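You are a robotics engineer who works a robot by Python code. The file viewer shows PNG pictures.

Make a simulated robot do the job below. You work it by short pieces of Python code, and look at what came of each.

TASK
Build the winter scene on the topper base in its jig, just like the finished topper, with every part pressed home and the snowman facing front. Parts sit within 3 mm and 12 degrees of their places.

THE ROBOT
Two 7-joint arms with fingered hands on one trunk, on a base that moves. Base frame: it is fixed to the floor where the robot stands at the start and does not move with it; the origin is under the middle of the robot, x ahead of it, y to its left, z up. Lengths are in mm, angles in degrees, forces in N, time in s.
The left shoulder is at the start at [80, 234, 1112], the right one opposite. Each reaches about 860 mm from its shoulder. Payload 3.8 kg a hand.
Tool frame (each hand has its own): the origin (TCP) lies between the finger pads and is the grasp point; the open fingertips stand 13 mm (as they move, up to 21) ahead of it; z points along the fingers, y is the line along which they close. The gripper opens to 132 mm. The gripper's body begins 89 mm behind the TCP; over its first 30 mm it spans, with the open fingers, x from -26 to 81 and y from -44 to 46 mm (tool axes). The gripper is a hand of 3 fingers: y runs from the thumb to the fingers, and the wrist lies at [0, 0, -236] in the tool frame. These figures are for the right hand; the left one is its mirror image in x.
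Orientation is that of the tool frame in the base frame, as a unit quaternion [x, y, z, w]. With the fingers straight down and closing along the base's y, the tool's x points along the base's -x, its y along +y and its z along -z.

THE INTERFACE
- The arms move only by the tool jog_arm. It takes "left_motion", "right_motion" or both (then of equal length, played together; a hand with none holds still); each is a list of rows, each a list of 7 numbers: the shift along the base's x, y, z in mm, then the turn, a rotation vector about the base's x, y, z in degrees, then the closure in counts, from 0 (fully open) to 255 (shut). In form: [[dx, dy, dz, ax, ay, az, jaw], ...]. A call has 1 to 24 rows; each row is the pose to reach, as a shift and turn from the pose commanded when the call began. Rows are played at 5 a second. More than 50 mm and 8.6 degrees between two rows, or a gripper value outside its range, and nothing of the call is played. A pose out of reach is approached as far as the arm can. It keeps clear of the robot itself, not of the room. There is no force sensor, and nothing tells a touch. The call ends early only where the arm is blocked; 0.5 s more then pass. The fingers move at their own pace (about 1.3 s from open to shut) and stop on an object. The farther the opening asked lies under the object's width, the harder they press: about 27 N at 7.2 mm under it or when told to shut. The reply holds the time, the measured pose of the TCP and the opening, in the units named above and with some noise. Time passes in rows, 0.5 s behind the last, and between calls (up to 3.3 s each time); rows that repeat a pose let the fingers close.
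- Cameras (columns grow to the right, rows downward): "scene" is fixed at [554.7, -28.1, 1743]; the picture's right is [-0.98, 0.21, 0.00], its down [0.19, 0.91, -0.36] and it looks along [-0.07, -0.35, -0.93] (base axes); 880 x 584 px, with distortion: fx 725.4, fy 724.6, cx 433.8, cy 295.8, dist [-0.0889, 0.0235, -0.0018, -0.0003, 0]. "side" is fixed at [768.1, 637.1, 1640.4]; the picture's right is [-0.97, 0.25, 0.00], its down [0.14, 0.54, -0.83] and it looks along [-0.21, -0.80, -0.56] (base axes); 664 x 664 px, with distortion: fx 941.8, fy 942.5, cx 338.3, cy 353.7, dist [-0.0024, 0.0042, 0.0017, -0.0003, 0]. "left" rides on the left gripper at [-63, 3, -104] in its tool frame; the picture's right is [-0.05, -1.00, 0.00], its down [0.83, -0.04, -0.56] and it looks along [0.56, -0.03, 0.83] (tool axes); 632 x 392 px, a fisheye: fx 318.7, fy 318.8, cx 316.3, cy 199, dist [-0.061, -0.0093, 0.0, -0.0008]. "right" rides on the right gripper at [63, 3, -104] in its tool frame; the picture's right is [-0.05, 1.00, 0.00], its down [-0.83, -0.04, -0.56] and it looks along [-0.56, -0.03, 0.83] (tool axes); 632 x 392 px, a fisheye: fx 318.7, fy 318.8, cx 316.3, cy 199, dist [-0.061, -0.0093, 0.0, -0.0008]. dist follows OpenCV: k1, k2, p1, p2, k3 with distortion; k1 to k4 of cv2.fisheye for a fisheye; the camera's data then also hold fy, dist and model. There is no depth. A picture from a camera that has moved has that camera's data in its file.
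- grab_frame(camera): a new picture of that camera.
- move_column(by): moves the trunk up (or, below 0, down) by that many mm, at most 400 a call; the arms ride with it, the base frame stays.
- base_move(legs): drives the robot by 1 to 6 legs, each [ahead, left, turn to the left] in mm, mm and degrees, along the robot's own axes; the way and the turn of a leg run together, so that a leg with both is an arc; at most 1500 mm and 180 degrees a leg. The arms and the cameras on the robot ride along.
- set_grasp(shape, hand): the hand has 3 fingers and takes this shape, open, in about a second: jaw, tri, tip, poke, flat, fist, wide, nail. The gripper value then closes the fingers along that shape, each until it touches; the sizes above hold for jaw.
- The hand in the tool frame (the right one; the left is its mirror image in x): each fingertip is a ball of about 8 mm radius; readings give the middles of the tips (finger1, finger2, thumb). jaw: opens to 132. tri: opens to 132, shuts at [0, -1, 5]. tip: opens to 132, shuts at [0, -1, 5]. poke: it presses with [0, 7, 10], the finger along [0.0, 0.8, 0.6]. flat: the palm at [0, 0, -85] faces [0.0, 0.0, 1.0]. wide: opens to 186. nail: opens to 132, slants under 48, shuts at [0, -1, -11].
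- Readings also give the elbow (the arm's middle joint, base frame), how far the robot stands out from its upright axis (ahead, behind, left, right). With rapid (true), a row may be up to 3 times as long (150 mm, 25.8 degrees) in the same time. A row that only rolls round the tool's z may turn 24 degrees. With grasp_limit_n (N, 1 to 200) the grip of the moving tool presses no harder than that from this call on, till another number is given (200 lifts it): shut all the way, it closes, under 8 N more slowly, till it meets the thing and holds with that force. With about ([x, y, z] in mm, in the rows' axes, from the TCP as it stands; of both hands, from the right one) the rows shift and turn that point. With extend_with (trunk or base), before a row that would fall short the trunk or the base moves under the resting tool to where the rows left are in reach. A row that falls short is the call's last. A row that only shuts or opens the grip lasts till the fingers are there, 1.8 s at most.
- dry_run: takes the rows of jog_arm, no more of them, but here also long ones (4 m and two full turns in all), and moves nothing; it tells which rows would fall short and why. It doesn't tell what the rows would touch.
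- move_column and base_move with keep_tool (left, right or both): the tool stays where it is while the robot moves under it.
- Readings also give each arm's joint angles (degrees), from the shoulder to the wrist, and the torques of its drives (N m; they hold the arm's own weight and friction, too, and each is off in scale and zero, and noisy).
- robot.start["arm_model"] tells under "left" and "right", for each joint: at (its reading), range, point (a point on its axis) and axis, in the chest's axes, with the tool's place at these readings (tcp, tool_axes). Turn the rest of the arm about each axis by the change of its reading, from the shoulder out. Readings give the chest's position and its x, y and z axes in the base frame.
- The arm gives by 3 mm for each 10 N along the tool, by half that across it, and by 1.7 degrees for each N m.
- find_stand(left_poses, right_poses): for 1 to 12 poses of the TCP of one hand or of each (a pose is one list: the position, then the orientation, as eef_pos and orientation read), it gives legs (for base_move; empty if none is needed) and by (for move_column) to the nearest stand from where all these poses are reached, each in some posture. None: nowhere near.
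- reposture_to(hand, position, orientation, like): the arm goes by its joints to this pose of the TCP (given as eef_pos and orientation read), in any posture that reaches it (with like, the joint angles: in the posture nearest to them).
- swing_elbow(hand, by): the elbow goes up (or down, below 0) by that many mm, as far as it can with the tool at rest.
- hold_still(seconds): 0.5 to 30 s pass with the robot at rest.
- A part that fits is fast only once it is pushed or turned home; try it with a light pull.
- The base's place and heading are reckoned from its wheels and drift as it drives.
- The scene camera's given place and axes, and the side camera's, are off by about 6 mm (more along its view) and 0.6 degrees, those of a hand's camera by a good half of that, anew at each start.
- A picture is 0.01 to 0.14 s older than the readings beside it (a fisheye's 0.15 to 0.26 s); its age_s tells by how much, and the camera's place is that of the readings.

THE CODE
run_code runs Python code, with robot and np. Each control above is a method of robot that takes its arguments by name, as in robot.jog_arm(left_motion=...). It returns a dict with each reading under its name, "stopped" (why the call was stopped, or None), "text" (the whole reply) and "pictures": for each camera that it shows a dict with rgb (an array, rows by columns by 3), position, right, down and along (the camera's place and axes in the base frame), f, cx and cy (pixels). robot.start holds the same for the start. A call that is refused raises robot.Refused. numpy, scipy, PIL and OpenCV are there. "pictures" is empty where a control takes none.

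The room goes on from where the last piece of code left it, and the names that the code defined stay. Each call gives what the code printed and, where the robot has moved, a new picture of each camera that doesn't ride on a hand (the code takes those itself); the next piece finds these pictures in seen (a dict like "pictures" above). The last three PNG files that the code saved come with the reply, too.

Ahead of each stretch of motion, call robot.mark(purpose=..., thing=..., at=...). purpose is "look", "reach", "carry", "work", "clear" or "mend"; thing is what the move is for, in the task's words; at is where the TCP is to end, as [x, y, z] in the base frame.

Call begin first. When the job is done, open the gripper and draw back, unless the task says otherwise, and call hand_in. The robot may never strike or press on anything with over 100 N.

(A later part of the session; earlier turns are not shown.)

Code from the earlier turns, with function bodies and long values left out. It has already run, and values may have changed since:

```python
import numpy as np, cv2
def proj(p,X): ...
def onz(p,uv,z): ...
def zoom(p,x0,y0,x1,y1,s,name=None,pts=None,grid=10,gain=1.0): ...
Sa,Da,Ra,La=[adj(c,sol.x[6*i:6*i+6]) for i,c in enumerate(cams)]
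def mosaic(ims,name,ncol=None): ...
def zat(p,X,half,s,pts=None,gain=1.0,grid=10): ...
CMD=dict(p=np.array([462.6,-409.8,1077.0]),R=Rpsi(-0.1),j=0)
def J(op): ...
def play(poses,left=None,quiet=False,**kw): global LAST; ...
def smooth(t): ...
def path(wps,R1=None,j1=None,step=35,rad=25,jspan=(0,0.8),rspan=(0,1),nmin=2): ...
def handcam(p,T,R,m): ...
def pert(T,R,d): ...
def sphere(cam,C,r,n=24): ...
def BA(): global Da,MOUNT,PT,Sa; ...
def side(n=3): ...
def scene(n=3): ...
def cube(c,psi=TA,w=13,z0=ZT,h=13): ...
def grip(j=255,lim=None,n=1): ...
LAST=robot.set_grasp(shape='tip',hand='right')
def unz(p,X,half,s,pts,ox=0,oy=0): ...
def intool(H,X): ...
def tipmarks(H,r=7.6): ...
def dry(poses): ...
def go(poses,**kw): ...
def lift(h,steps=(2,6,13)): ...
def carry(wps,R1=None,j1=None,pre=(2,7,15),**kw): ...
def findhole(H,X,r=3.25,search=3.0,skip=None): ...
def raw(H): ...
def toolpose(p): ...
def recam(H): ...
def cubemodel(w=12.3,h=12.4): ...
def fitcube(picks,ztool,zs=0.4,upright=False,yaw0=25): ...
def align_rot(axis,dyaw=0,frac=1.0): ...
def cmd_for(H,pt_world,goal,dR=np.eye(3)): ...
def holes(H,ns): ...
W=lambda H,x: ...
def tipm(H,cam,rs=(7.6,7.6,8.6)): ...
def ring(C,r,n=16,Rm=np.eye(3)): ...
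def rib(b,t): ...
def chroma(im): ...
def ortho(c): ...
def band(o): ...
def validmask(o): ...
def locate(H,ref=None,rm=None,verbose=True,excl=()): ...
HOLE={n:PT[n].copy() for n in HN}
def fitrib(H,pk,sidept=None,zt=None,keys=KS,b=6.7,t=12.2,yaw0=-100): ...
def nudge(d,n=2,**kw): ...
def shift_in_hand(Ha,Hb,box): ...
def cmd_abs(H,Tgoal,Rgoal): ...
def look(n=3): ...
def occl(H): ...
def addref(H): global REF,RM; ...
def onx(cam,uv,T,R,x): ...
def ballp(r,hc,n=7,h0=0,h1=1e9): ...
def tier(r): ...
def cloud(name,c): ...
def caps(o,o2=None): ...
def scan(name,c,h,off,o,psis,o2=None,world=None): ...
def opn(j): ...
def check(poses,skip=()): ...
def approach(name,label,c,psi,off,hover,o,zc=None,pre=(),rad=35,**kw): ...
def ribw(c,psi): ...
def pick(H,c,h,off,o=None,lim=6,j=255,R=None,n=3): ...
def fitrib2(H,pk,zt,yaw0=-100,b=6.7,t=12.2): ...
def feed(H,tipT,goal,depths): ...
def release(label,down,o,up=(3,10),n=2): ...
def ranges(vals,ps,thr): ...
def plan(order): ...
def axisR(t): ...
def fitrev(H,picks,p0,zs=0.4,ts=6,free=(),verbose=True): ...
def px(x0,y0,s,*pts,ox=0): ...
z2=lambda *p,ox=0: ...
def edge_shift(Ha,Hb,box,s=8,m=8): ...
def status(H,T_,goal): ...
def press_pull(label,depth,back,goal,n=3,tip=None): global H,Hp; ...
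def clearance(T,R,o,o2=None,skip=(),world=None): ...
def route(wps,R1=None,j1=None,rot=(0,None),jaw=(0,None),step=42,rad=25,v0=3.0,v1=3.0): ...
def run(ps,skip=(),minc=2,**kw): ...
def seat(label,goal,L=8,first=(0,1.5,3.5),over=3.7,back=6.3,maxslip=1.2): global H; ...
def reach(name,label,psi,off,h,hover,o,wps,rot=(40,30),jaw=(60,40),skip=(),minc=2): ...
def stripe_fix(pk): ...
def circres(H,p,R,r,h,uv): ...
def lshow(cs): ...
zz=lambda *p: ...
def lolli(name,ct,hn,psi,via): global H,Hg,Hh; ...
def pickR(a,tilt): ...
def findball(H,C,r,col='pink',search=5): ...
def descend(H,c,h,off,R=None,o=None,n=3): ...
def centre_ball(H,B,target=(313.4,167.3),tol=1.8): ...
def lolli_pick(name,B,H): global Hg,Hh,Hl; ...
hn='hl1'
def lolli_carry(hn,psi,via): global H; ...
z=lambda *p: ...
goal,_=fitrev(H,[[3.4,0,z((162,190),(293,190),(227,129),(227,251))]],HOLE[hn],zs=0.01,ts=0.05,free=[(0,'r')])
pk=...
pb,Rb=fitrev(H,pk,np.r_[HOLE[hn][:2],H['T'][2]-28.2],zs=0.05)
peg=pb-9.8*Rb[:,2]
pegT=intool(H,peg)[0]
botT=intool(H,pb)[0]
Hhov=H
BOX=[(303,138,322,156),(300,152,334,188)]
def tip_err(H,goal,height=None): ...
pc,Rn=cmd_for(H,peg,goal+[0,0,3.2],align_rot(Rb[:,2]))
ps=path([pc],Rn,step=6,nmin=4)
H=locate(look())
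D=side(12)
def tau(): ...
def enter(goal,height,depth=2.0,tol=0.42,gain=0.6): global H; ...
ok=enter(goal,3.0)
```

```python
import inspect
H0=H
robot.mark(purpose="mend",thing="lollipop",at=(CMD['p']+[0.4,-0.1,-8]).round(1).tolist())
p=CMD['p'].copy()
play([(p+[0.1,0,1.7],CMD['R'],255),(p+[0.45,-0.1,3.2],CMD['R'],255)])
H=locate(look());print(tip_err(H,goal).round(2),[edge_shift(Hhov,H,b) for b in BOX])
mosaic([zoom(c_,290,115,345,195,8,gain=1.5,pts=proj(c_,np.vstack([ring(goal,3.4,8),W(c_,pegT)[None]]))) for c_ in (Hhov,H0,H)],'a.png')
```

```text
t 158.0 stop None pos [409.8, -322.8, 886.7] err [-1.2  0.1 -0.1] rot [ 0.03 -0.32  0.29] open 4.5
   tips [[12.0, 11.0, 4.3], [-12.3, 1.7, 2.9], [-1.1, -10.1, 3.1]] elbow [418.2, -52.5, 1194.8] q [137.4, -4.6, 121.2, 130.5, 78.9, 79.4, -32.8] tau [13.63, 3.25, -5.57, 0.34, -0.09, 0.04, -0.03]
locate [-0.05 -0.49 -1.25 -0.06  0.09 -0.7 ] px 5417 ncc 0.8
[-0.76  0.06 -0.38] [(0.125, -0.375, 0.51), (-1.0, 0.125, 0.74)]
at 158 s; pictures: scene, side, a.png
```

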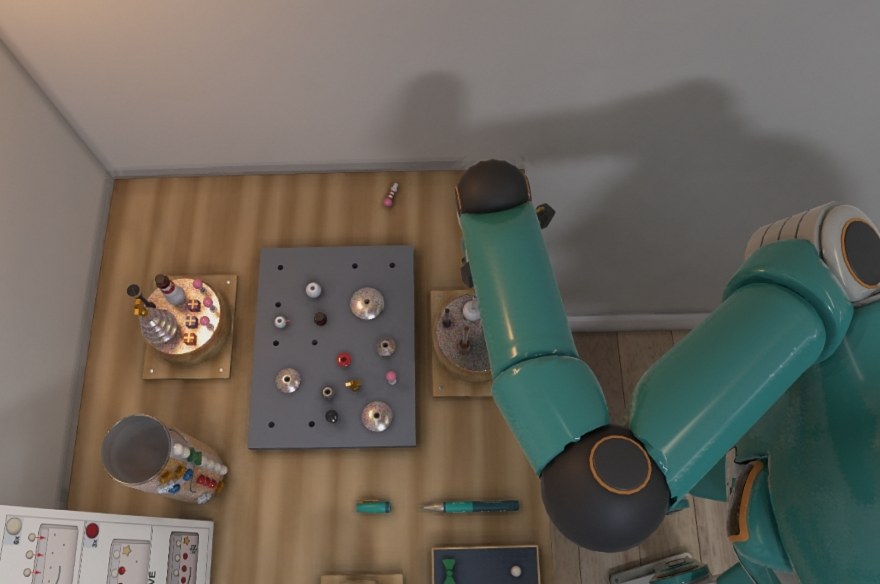

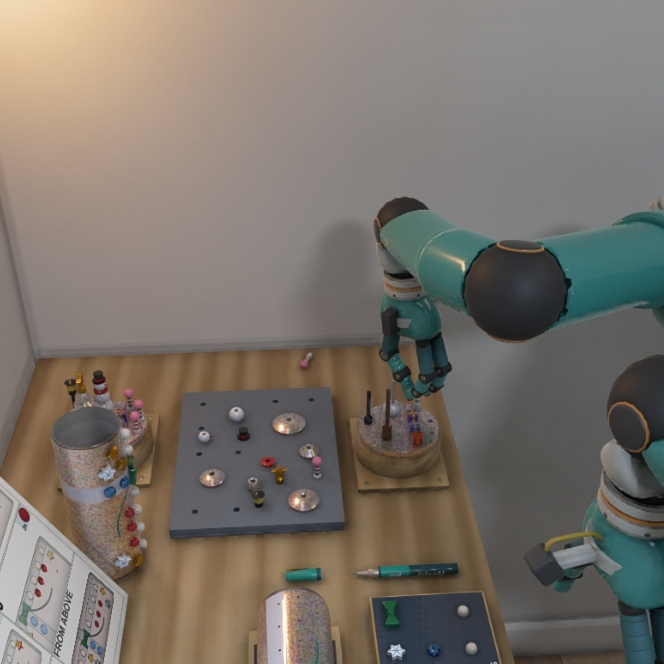

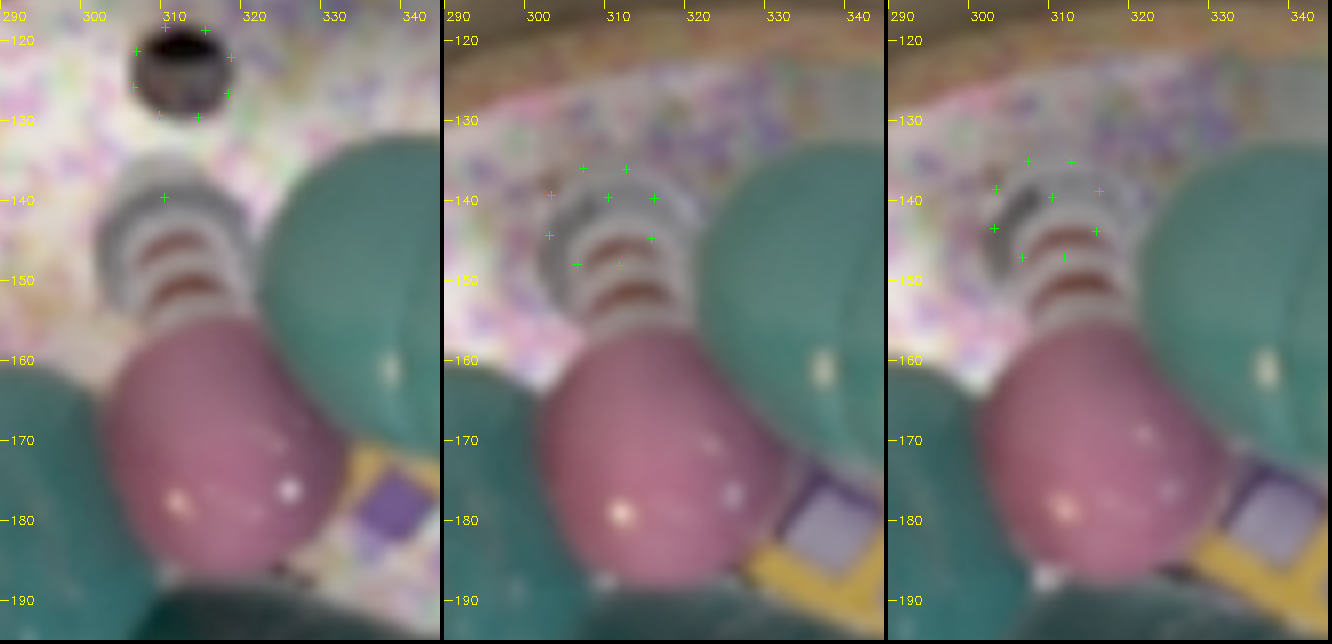

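```python
H=locate(look(12))
def zc(c,x0,y0,x1,y1,s,lo=None,hi=None,pts=None):
    a=c['rgb'][y0:y1,x0:x1].astype(np.float32);lo_=np.percentile(a,1) if lo is None else lo;hi_=np.percentile(a,97) if hi is None else hi
    d=dict(c);d['rgb']=np.clip((c['rgb'].astype(np.float32)-lo_)/(hi_-lo_)*255,0,255).astype(np.uint8)
    return zoom(d,x0,y0,x1,y1,s,gain=1.0,pts=pts)
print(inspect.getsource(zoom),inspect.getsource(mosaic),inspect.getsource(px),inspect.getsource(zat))
mosaic([zc(Hhov,295,125,327,160,14),zc(H,295,125,327,160,14),zc(H,295,125,327,160,14,pts=proj(H,ring(goal,3.4,16)))],'a.png')
print(tip_err(H,goal).round(2))
for d in np.eye(3): print(proj(H,goal+d)-proj(H,goal))
```

```text
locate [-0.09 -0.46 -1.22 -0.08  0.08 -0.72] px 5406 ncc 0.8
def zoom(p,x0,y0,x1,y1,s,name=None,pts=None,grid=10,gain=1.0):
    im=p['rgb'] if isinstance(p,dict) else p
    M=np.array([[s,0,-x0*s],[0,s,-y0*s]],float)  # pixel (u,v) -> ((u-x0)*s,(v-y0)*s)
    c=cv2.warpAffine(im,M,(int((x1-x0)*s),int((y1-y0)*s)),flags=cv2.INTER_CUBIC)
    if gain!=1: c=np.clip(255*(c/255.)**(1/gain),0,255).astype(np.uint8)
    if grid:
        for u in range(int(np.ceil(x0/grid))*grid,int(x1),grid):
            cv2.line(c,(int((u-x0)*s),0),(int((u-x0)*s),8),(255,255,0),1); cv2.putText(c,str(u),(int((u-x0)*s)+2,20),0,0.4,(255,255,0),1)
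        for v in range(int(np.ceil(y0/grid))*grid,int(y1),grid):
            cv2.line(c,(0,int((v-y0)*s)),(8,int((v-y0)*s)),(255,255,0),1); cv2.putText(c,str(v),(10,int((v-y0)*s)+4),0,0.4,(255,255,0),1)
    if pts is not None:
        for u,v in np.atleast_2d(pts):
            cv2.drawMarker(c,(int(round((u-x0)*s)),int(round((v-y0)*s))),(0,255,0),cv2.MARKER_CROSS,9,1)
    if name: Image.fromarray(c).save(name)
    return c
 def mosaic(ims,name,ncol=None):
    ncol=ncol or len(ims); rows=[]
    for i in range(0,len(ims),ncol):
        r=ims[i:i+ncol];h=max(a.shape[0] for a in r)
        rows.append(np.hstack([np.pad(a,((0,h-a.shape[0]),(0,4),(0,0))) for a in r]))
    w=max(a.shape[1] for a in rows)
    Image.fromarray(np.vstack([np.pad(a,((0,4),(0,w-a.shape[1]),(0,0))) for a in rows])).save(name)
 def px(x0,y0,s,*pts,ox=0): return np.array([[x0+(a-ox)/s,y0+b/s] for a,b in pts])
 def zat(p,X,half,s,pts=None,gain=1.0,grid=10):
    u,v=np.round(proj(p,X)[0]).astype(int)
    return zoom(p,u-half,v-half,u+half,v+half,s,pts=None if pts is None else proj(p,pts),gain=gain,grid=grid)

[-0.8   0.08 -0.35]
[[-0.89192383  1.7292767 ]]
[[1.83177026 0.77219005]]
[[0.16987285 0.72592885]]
at 158 s; pictures: a.png
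```

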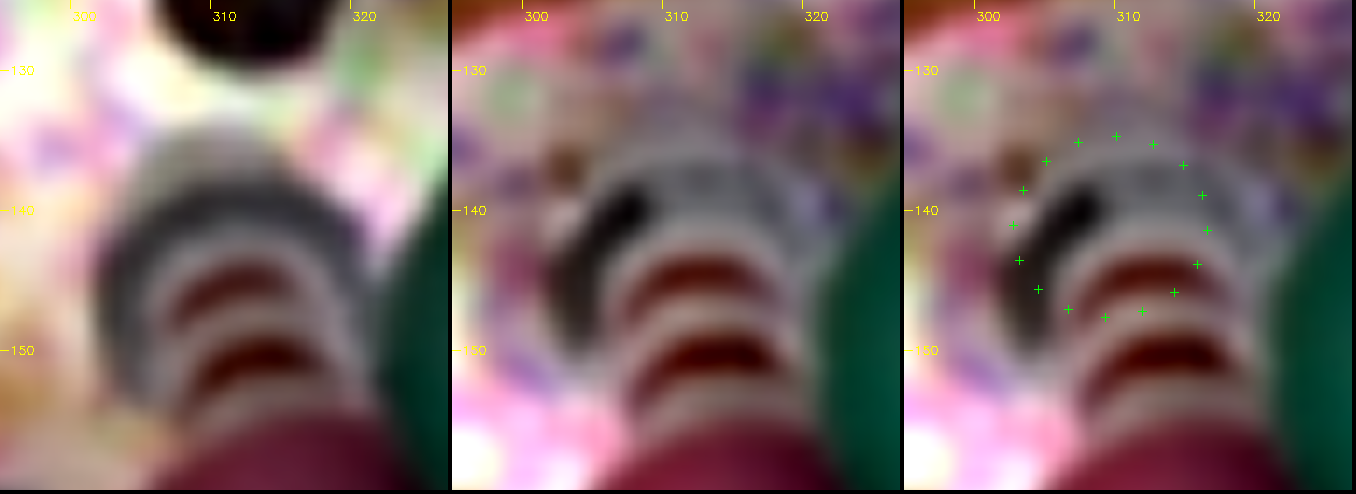

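```python
play([(CMD['p']+[0.6,-0.05,0.6],CMD['R'],255)],quiet=True)
H=locate(look());print(tip_err(H,goal).round(2),[edge_shift(Hhov,H,b) for b in BOX])
e=tip_err(H,goal,0.8)[:2];print(e)
if np.linalg.norm(e)<0.45:
    ok=enter(goal,0.8,depth=2.2);print(ok)
mosaic([zc(H,295,125,335,192,9),zc(H,295,125,335,192,9,pts=proj(H,ring(goal,3.4,16)))],'a.png')
```

```text
locate [-0.03 -0.41 -0.55 -0.07  0.01 -0.65] px 5317 ncc 0.8
[-0.59  0.08  0.31] [(0.125, -0.375, 0.49), (-1.0, 0.125, 0.73)]
[-0.7349317  -0.03690624]
at 158 s; pictures: scene, side, a.png
```

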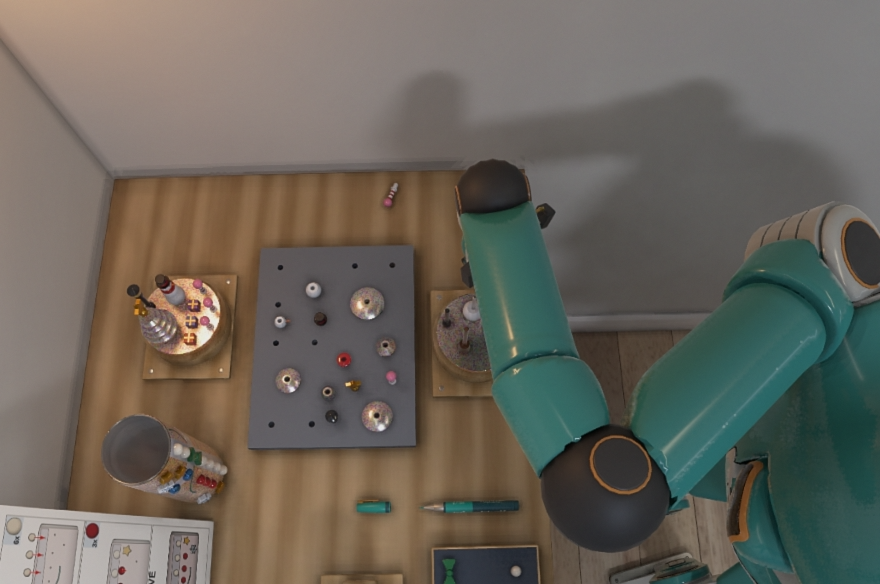

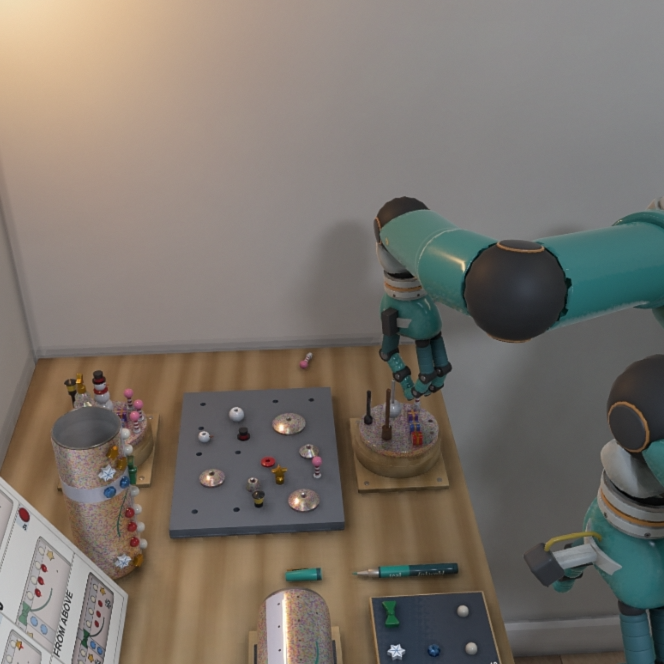

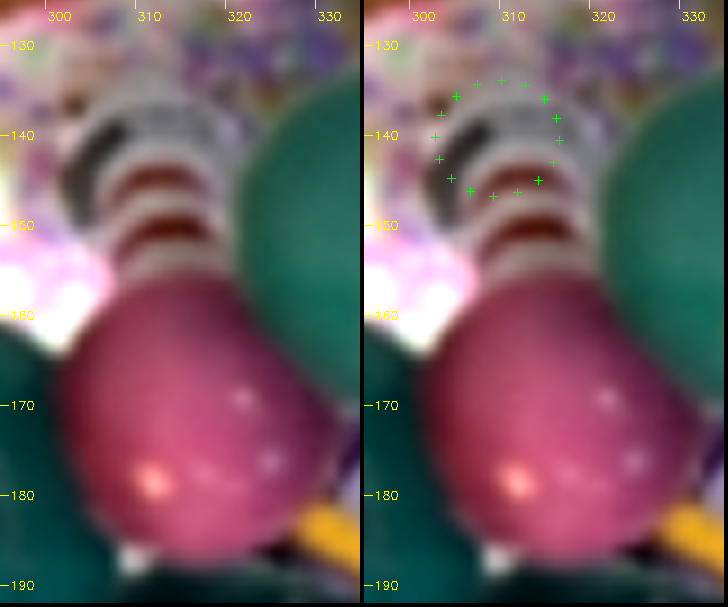

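```python
play([(CMD['p']+[0.6,0,0.3],CMD['R'],255)],quiet=True)
H=locate(look());print(tip_err(H,goal).round(2),[edge_shift(Hhov,H,b) for b in BOX])
e=tip_err(H,goal,1.0)[:2];print(e)
if np.linalg.norm(e)<0.45:
    ok=enter(goal,1.0,depth=2.2,tol=0.46);print(ok)
mosaic([zc(H,295,125,335,192,9),zc(H,295,125,335,192,9,pts=proj(H,ring(goal,3.4,16)))],'a.png')
```

```text
locate [-0.6   0.29 -0.79 -0.02  0.02 -0.6 ] px 5252 ncc 0.8
[-0.42  0.04  0.26] [(0.125, -0.375, 0.5), (-1.0, 0.125, 0.73)]
[-0.64002572 -0.14149764]
at 159 s; pictures: scene, side, a.png
```

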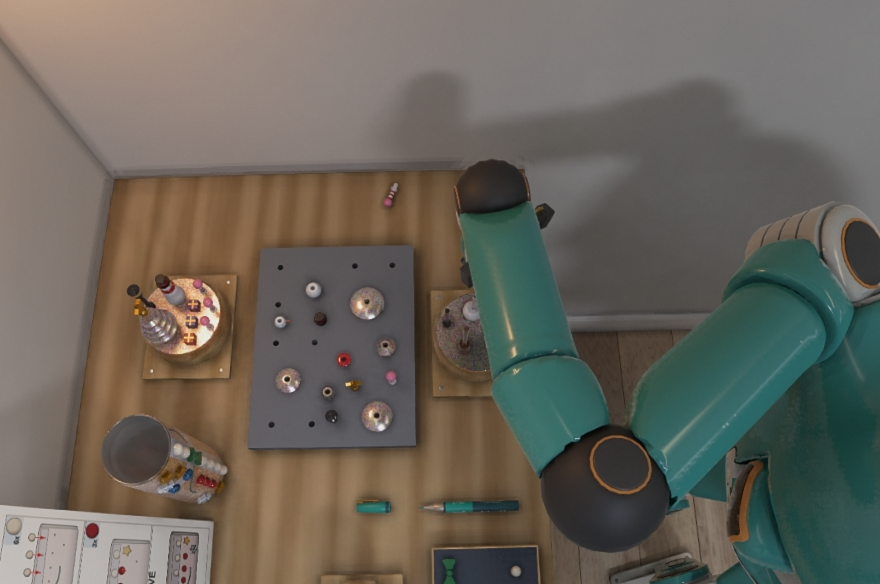

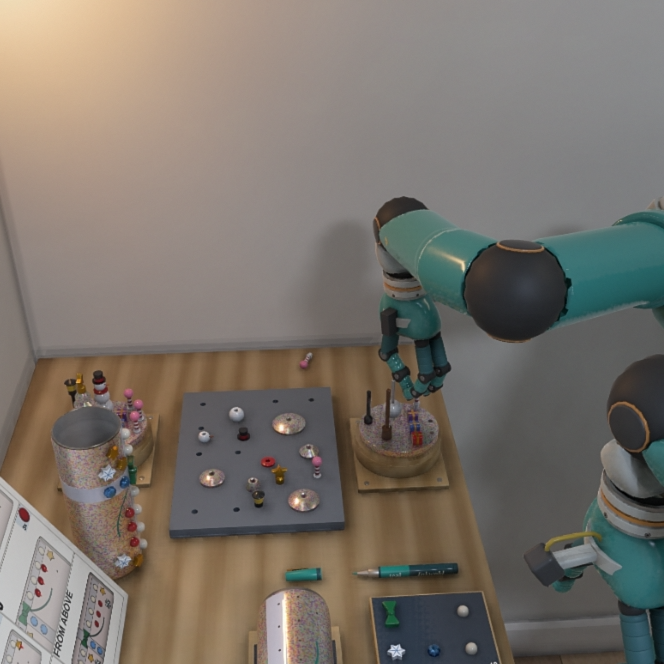

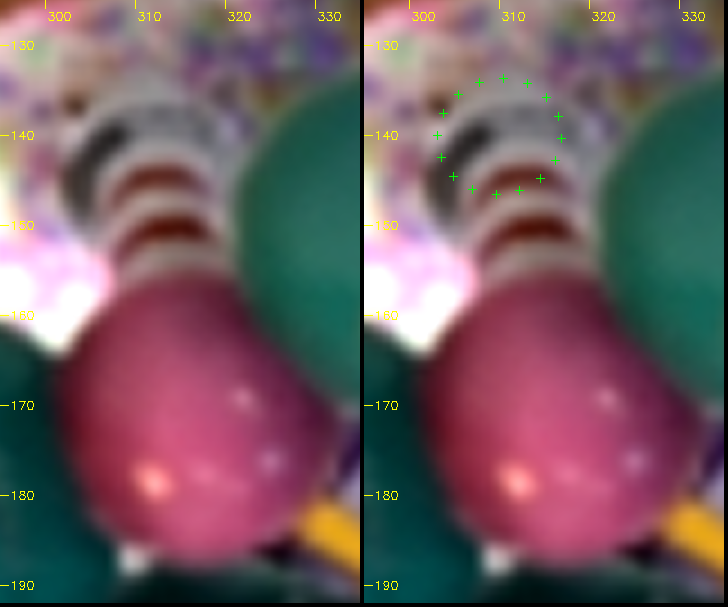

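```python
t0=tau();nudge([0,0,-3.0],3,quiet=True);H=locate(look())
print(tip_err(H,goal).round(2),[edge_shift(Hhov,H,b) for b in BOX],(tau()-t0).round(2),(H['T']-CMD['p']).round(2),(H['Tr']-CMD['p']).round(2))
mosaic([zc(H,295,125,335,192,9),zc(H,295,125,335,192,9,pts=proj(H,ring(goal,3.4,16)))],'a.png')
```

```text
locate [ 0.8   0.78  0.32 -0.01  0.04 -0.74] px 5126 ncc 0.8
[ 0.78  0.04 -1.  ] [(0.0, -0.25, 0.52), (-1.0, 0.25, 0.72)] [0.31 0.87] [-0.13 -0.08  0.17] [-0.93 -0.86 -0.15]
at 160 s; pictures: scene, side, a.png
```

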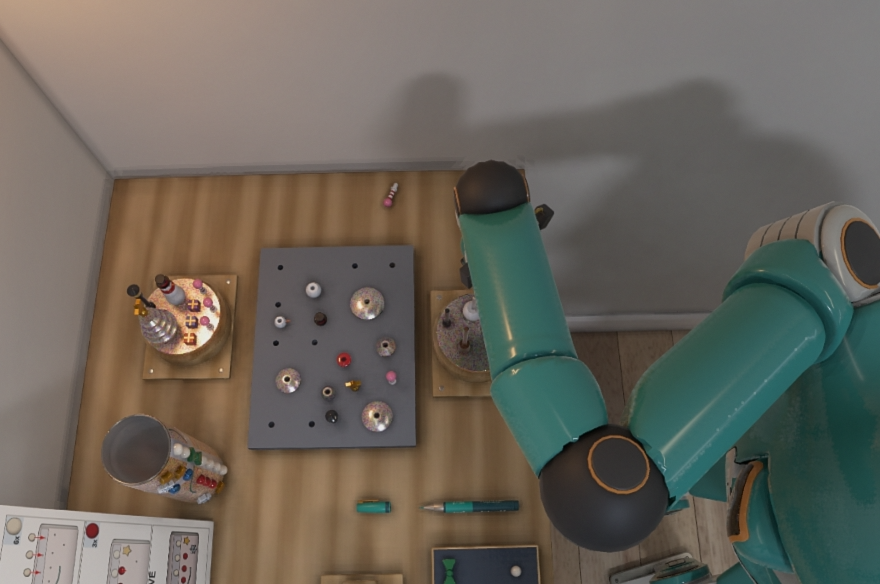

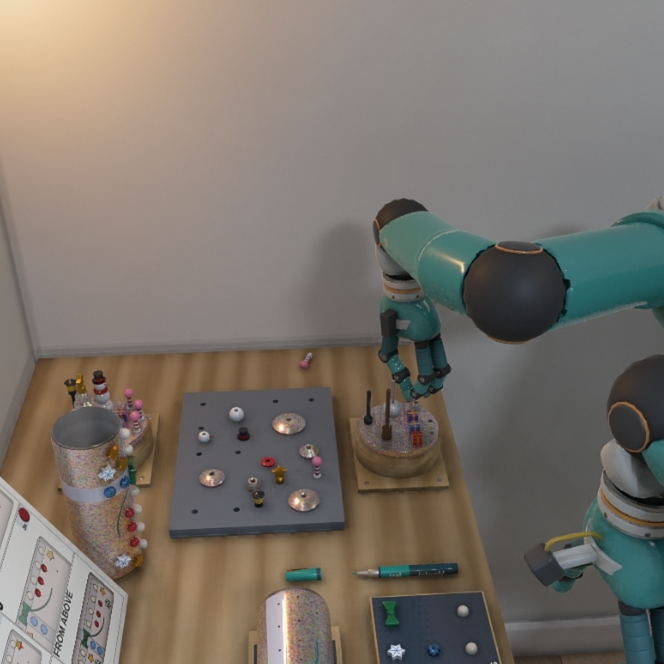

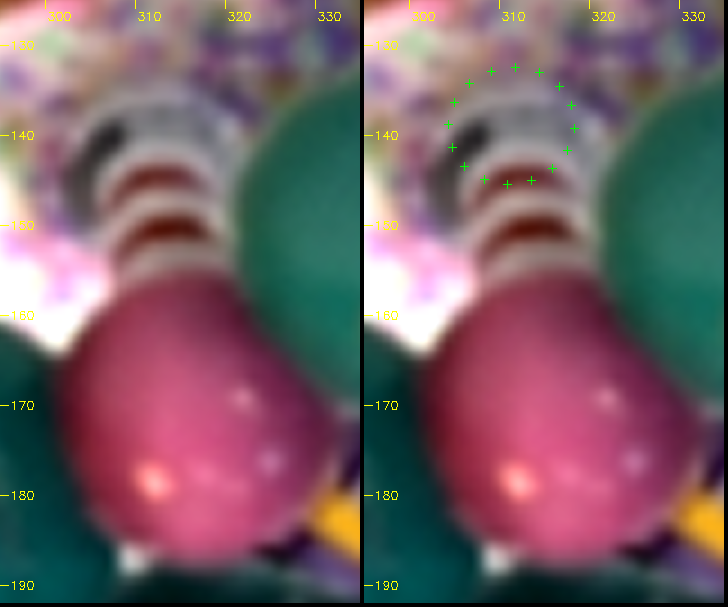

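```python
nudge([-0.5,0,-1.5],2,quiet=True);H=locate(look())
print(tip_err(H,goal).round(2),[edge_shift(Hhov,H,b) for b in BOX],(tau()-t0).round(2),(H['T']-CMD['p']).round(2),(H['Tr']-CMD['p']).round(2))
mosaic([zc(H,295,125,335,192,9),zc(H,295,125,335,192,9,pts=proj(H,ring(goal,3.4,16)))],'a.png')
```

```text
locate [ 0.41  0.33 -0.15 -0.08  0.07 -0.74] px 5311 ncc 0.8
[ 0.52 -0.05 -2.14] [(0.75, 0.0, 0.61), (-1.0, 0.375, 0.71)] [0.11 0.67] [ 0.1  -0.13  0.53] [-0.31 -0.47  0.69]
at 160 s; pictures: scene, side, a.png
```

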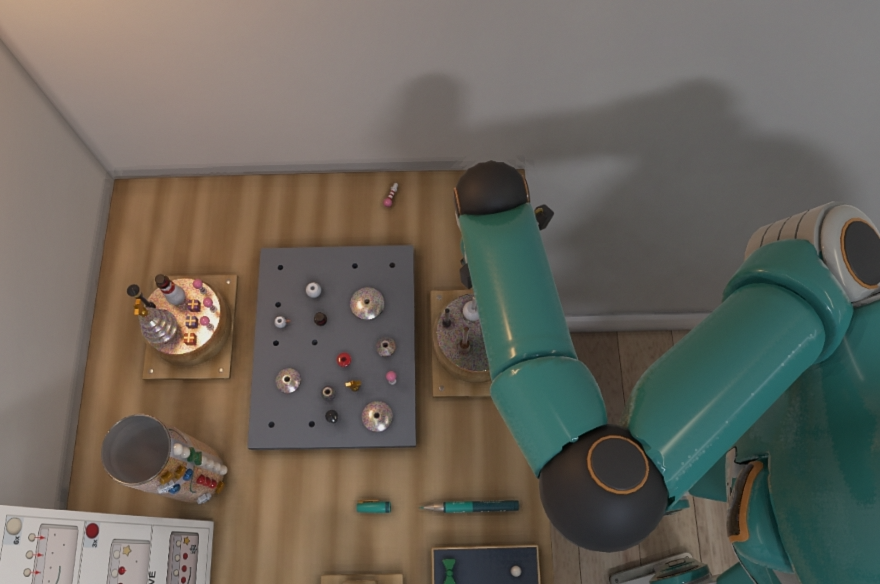

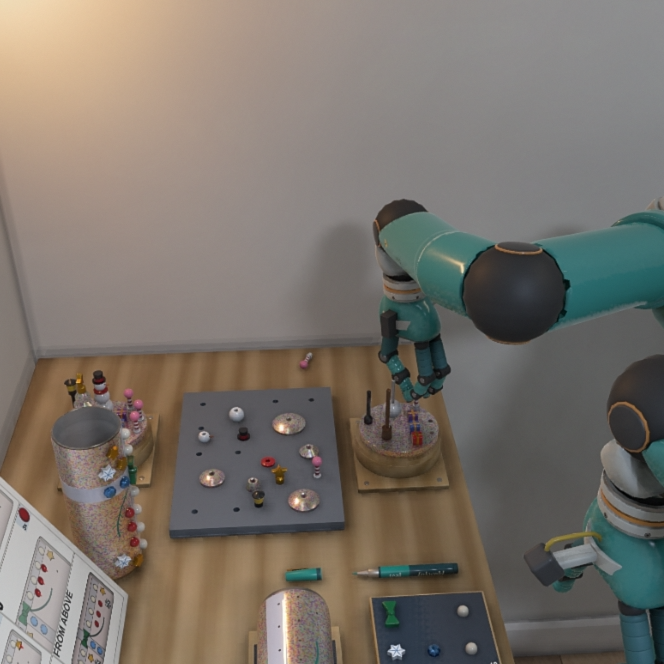

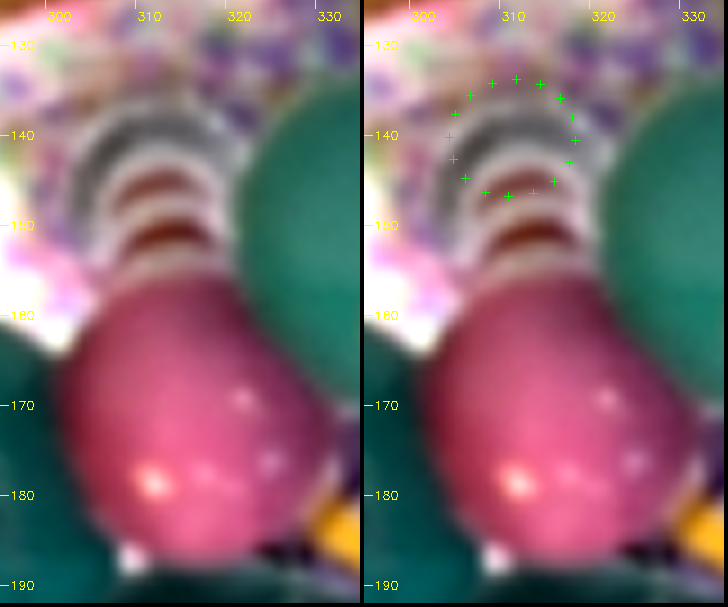

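```python
nudge([-0.2,0,-1.6],2,quiet=True);H=locate(look())
print(tip_err(H,goal).round(2),[edge_shift(Hhov,H,b) for b in BOX],(tau()-t0).round(2),(H['T']-CMD['p']).round(2),(H['Tr']-CMD['p']).round(2))
Ha=H
if tip_err(H,goal)[2]<-3.2 and edge_shift(Hhov,H,BOX[1])[1]<0.9:
    nudge([0,0,-4.5],3,quiet=True);H=locate(look())
    print(tip_err(H,goal).round(2),[edge_shift(Hhov,H,b) for b in BOX],(tau()-t0).round(2),(H['T']-CMD['p']).round(2),(H['Tr']-CMD['p']).round(2))
mosaic([zc(Ha,295,125,335,192,9),zc(H,295,125,335,192,9,pts=proj(H,np.vstack([ring(goal+[0,0,.7],5,12),sphere(H,goal+[0,0,25.3],6.47,12)])))],'a.png')
```

```text
locate [ 0.39  1.1  -0.42 -0.11  0.08 -0.9 ] px 5528 ncc 0.79
[ 0.51  0.14 -4.19] [(0.625, 0.0, 0.65), (-1.0, 0.375, 0.68)] [0.46 0.95] [0.31 0.08 0.08] [-0.07 -1.02  0.5 ]
locate [ 0.45 -0.12 -0.6  -0.01  0.05 -0.53] px 6146 ncc 0.8
[-0.17 -0.32 -8.22] [(0.125, 0.875, 0.53), (-1.0, 0.875, 0.67)] [-0.28  1.4 ] [-0.38 -0.39  0.55] [-0.83 -0.26  1.15]
at 162 s; pictures: scene, side, a.png
```

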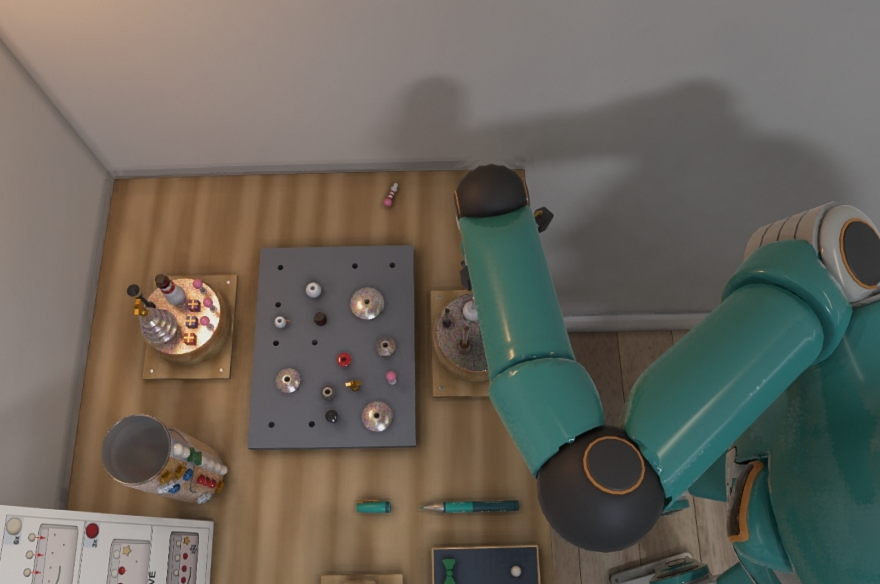

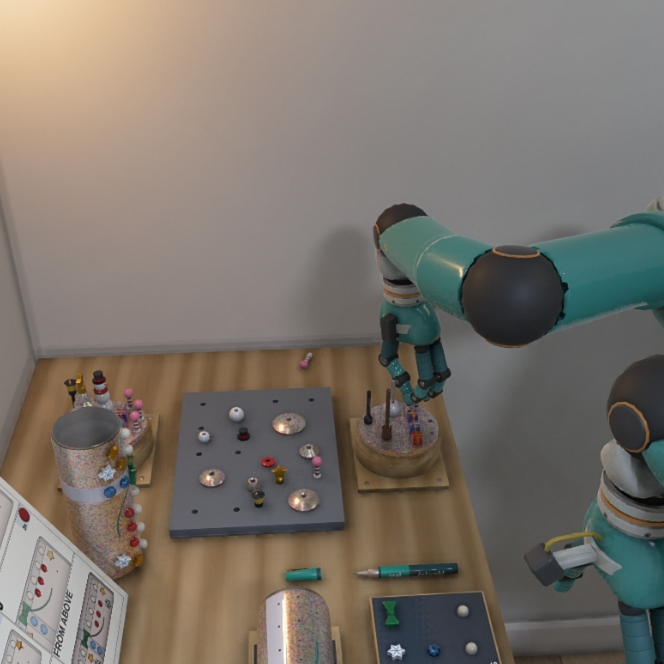

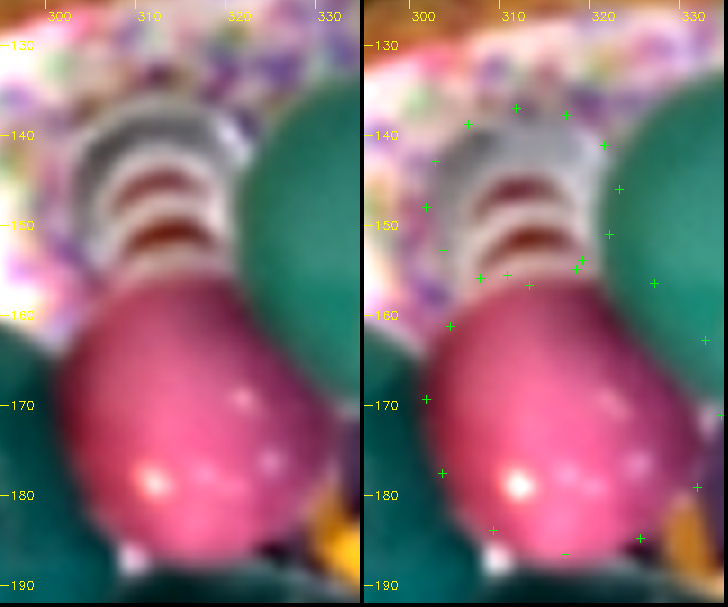

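```python
robot.mark(purpose="work",thing="lollipop",at=(CMD['p']-[0,0,2]).round(1).tolist())
nudge([0.2,0.1,-4.6],4,quiet=True);H=Hp=locate(look())
print(tip_err(H,goal).round(2),[edge_shift(Hhov,H,b) for b in BOX],(tau()-t0).round(2),(H['T']-CMD['p']).round(2),(H['Tr']-CMD['p']).round(2),LAST['right_opening'])
mosaic([zc(H,295,125,340,197,9),zc(H,295,125,340,197,9,pts=proj(H,np.vstack([ring(goal+[0,0,.7],5,12),sphere(H,goal+[0,0,25.3],6.47,12)])))],'a.png')
```

```text
locate [ 0.08 -0.47  0.06  0.02 -0.05 -0.54] px 6797 ncc 0.82
[  0.05   0.07 -12.35] [(0.25, 4.0, 0.51), (0.125, 4.125, 0.56)] [-0.63  1.94] [-0.43 -0.15  1.03] [-0.52  0.32  0.96] 2.8
at 163 s; pictures: scene, side, a.png
```

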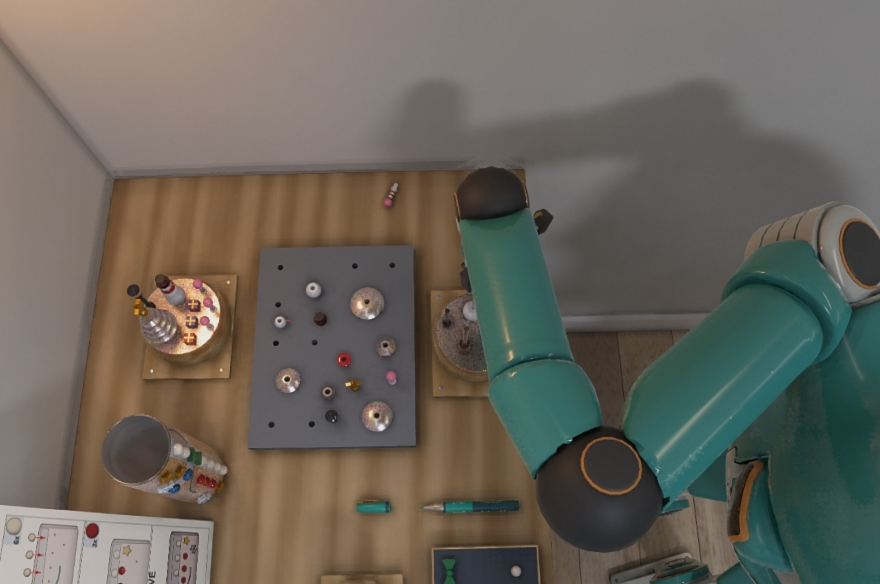

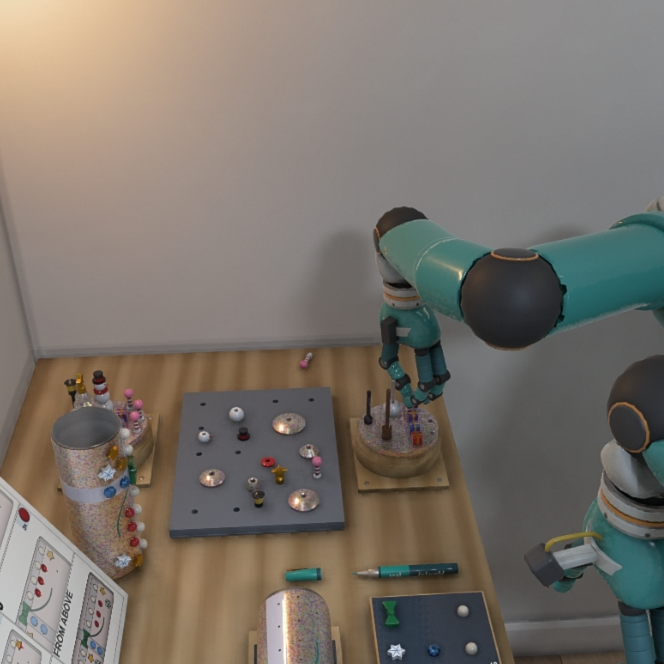

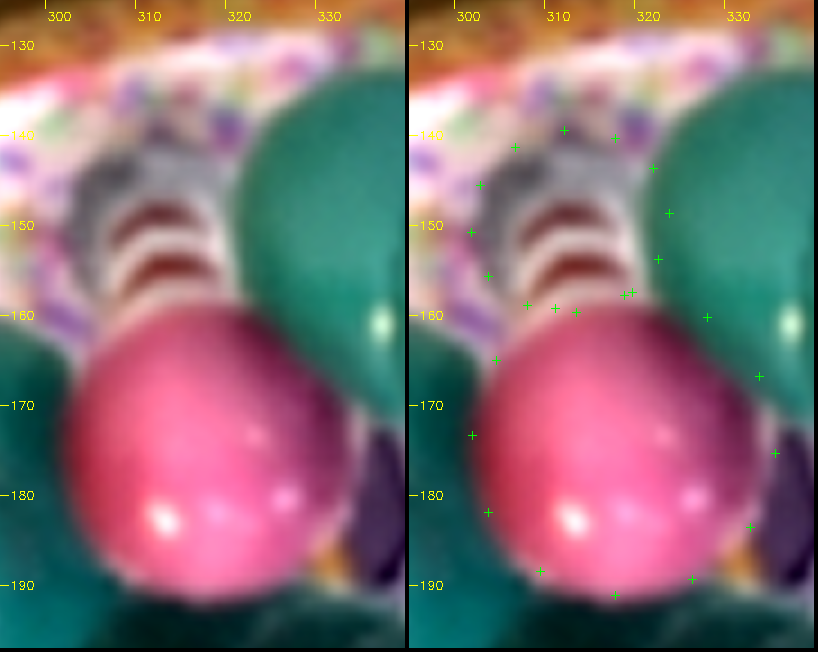

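```python
Bw=goal+[0,0,26.3]
print('ball in tool now',intool(H,Bw).round(2))
Tn=Bw-H['R']@np.array([5.6,0.8,6.6]);pc=CMD['p']+(Tn-H['T'])+[0,0,1.2];print(pc-CMD['p'])
R=CMD['R'];p=CMD['p'].copy()
robot.mark(purpose="work",thing="lollipop",at=pc.round(1).tolist())
play([(p,R,J(15)),(p+(pc-p)*0.4,R,J(15)),(p+(pc-p)*0.85,R,J(15)),(pc,R,J(15))],quiet=True)
H=Hg=locate(look());uv,k=findball(H,Bw,6.47);print(uv,k,proj(H,Bw),intool(H,Bw).round(2))
mosaic([zc(H,290,120,345,197,8),zc(H,290,120,345,197,8,pts=proj(H,np.vstack([ring(goal+[0,0,.7],5,12),sphere(H,goal+[0,0,25.3],6.47,12)])))],'a.png')
```

```text
ball in tool now [[ 4.28  2.7  -0.46]]
[0.78157469 1.74660886 8.37774993]
locate [-1.12  0.06 -1.92 -0.3   0.14 -0.78] px 12885 ncc 0.85
[315.44573619 164.15564288] 0.9256316187275949 [[315.03977217 164.82744765]] [[5.65 1.17 5.82]]
at 165 s; pictures: scene, side, a.png
```

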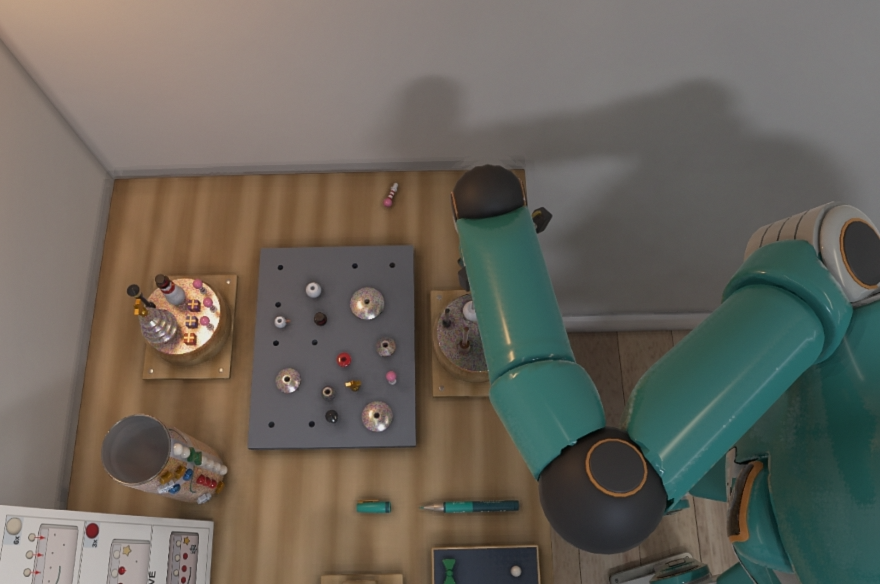

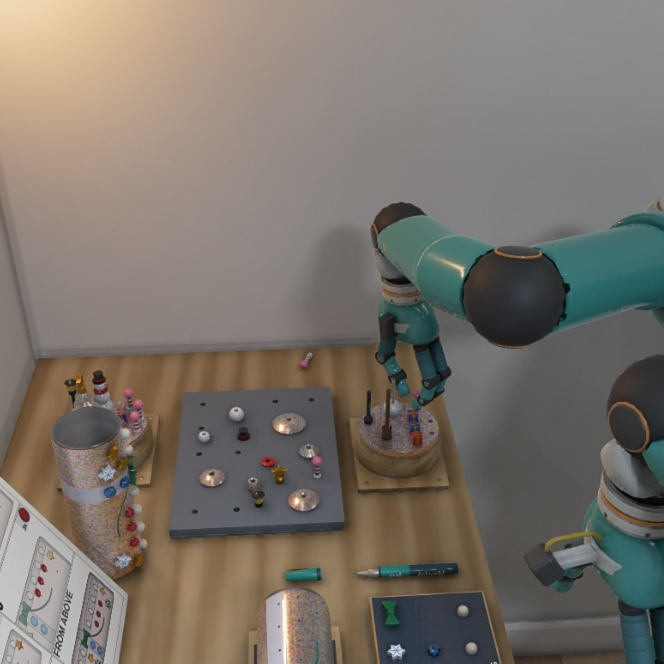

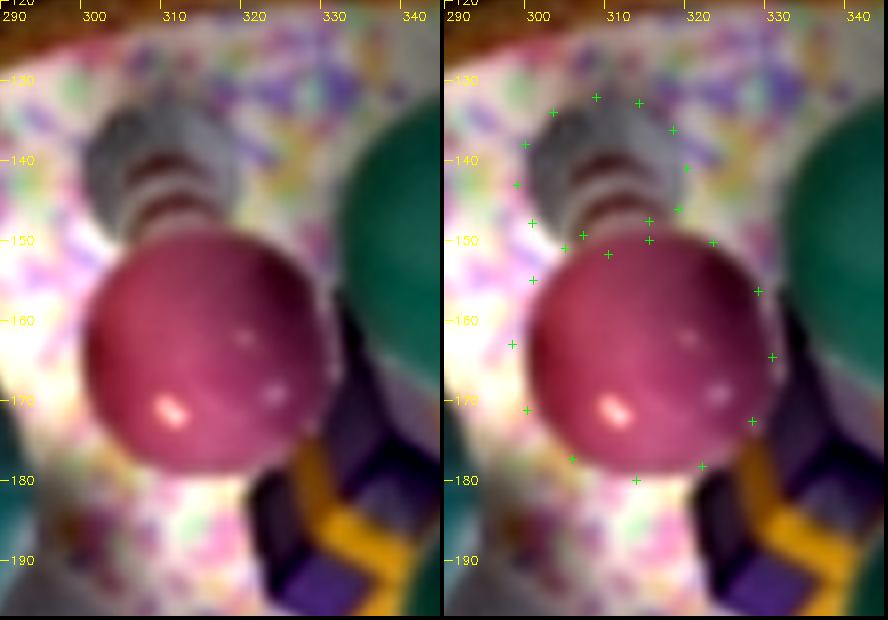

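```python
grip(255,14);Hq=locate(look());tq=tau();print(LAST['right_opening'],(Hq['T']-CMD['p']).round(2),tq)
BOXq=[(303,132,320,149),(298,146,334,182)]
nudge([0,0,-5.5],4,quiet=True);H=Hp=locate(look())
print((H['T']-Hq['T']).round(2),[edge_shift(Hq,H,b) for b in BOXq],(tau()-tq).round(2),(H['T']-CMD['p']).round(2),(H['Tr']-CMD['p']).round(2),LAST['right_opening'])
mk=lambda H:proj(H,np.vstack([ring(goal+[0,0,.7],5,12),sphere(H,goal+[0,0,25.3],6.47,12)]))
mosaic([zc(c,290,120,345,197,8,pts=mk(c)) for c in(Hq,H)],'a.png')
```

```text
t 165.6 stop None pos [413.8, -321.0, 881.5] err [1.3 0.1 0.7] rot [0.16 0.08 0.18] open 3.7
   tips [[11.6, 12.8, 5.0], [-12.5, 2.8, 3.3], [0.1, -9.0, 2.8]] elbow [420.2, -50.6, 1188.7] q [136.5, -4.9, 121.7, 129.8, 79.6, 79.5, -32.1] tau [13.31, 2.73, -5.22, 0.85, 0.0, 0.1, -0.05]
locate [-0.46 -0.53 -1.48 -0.1   0.05 -0.68] px 6704 ncc 0.81
3.7 [ 0.3  -1.17 -0.86] [13.31 -5.22]
locate [ 0.23 -0.2  -0.94 -0.1   0.12 -1.01] px 5896 ncc 0.8
[-0.04  0.75 -2.18] [(0.0, 1.625, 0.76), (2.0, 1.75, 0.63)] [-1.81  2.75] [ 0.27 -0.41  2.46] [ 0.04 -0.22  3.4 ] 2.4
at 167 s; pictures: scene, side, a.png
```

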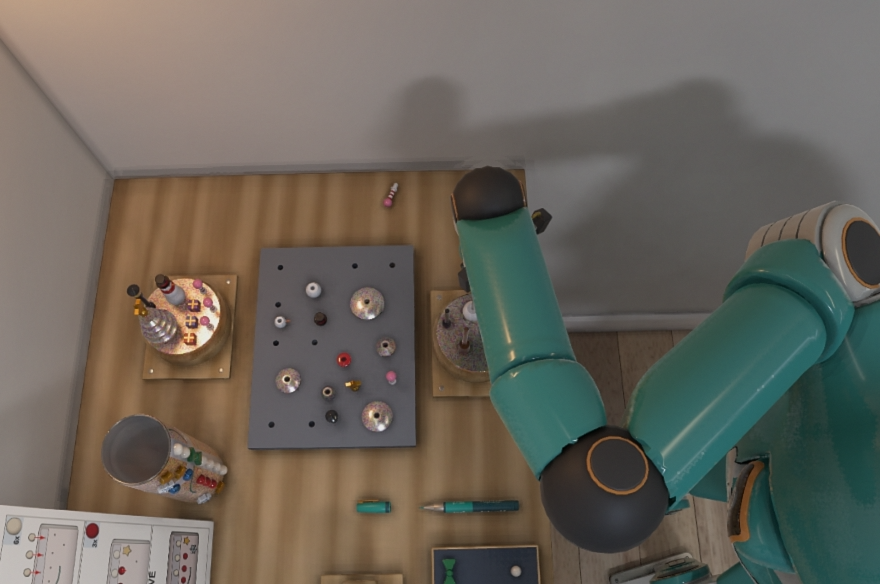

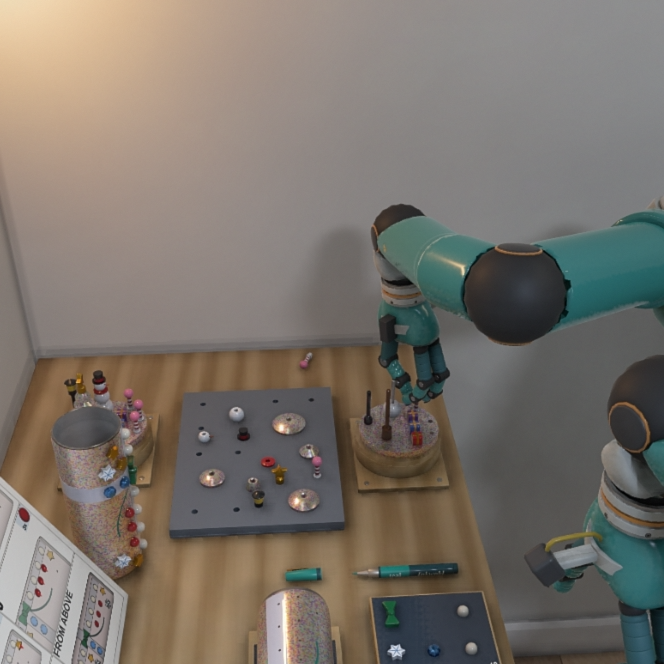

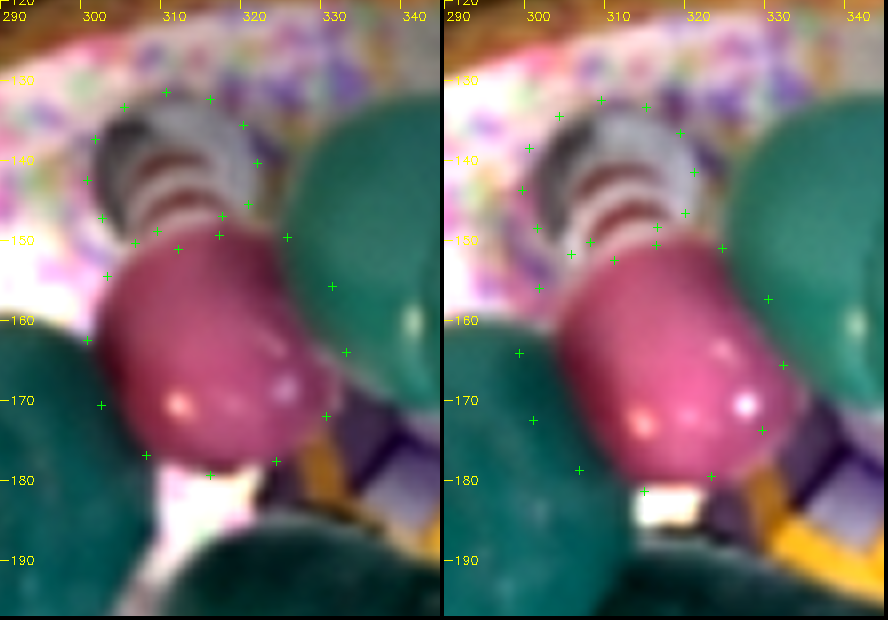

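```python
nudge([0,0,7.0],4,quiet=True);H=locate(look())
print((H['T']-Hq['T']).round(2),[edge_shift(Hq,H,b) for b in BOXq],(tau()-tq).round(2),(H['T']-CMD['p']).round(2),(H['Tr']-CMD['p']).round(2),LAST['right_opening'])
mosaic([zc(c,290,120,345,197,8,pts=mk(c)) for c in(Hp,H)],'a.png')
```

```text
locate [-0.92 -0.62 -1.67  0.01  0.12 -0.45] px 5611 ncc 0.78
[-1.06  0.76  0.76] [(-0.25, 1.0, 0.68), (2.875, 1.0, 0.62)] [ 0.81 -0.19] [-0.76 -0.41 -1.6 ] [0.16 0.21 0.07] 2.6
at 168 s; pictures: scene, side, a.png
```

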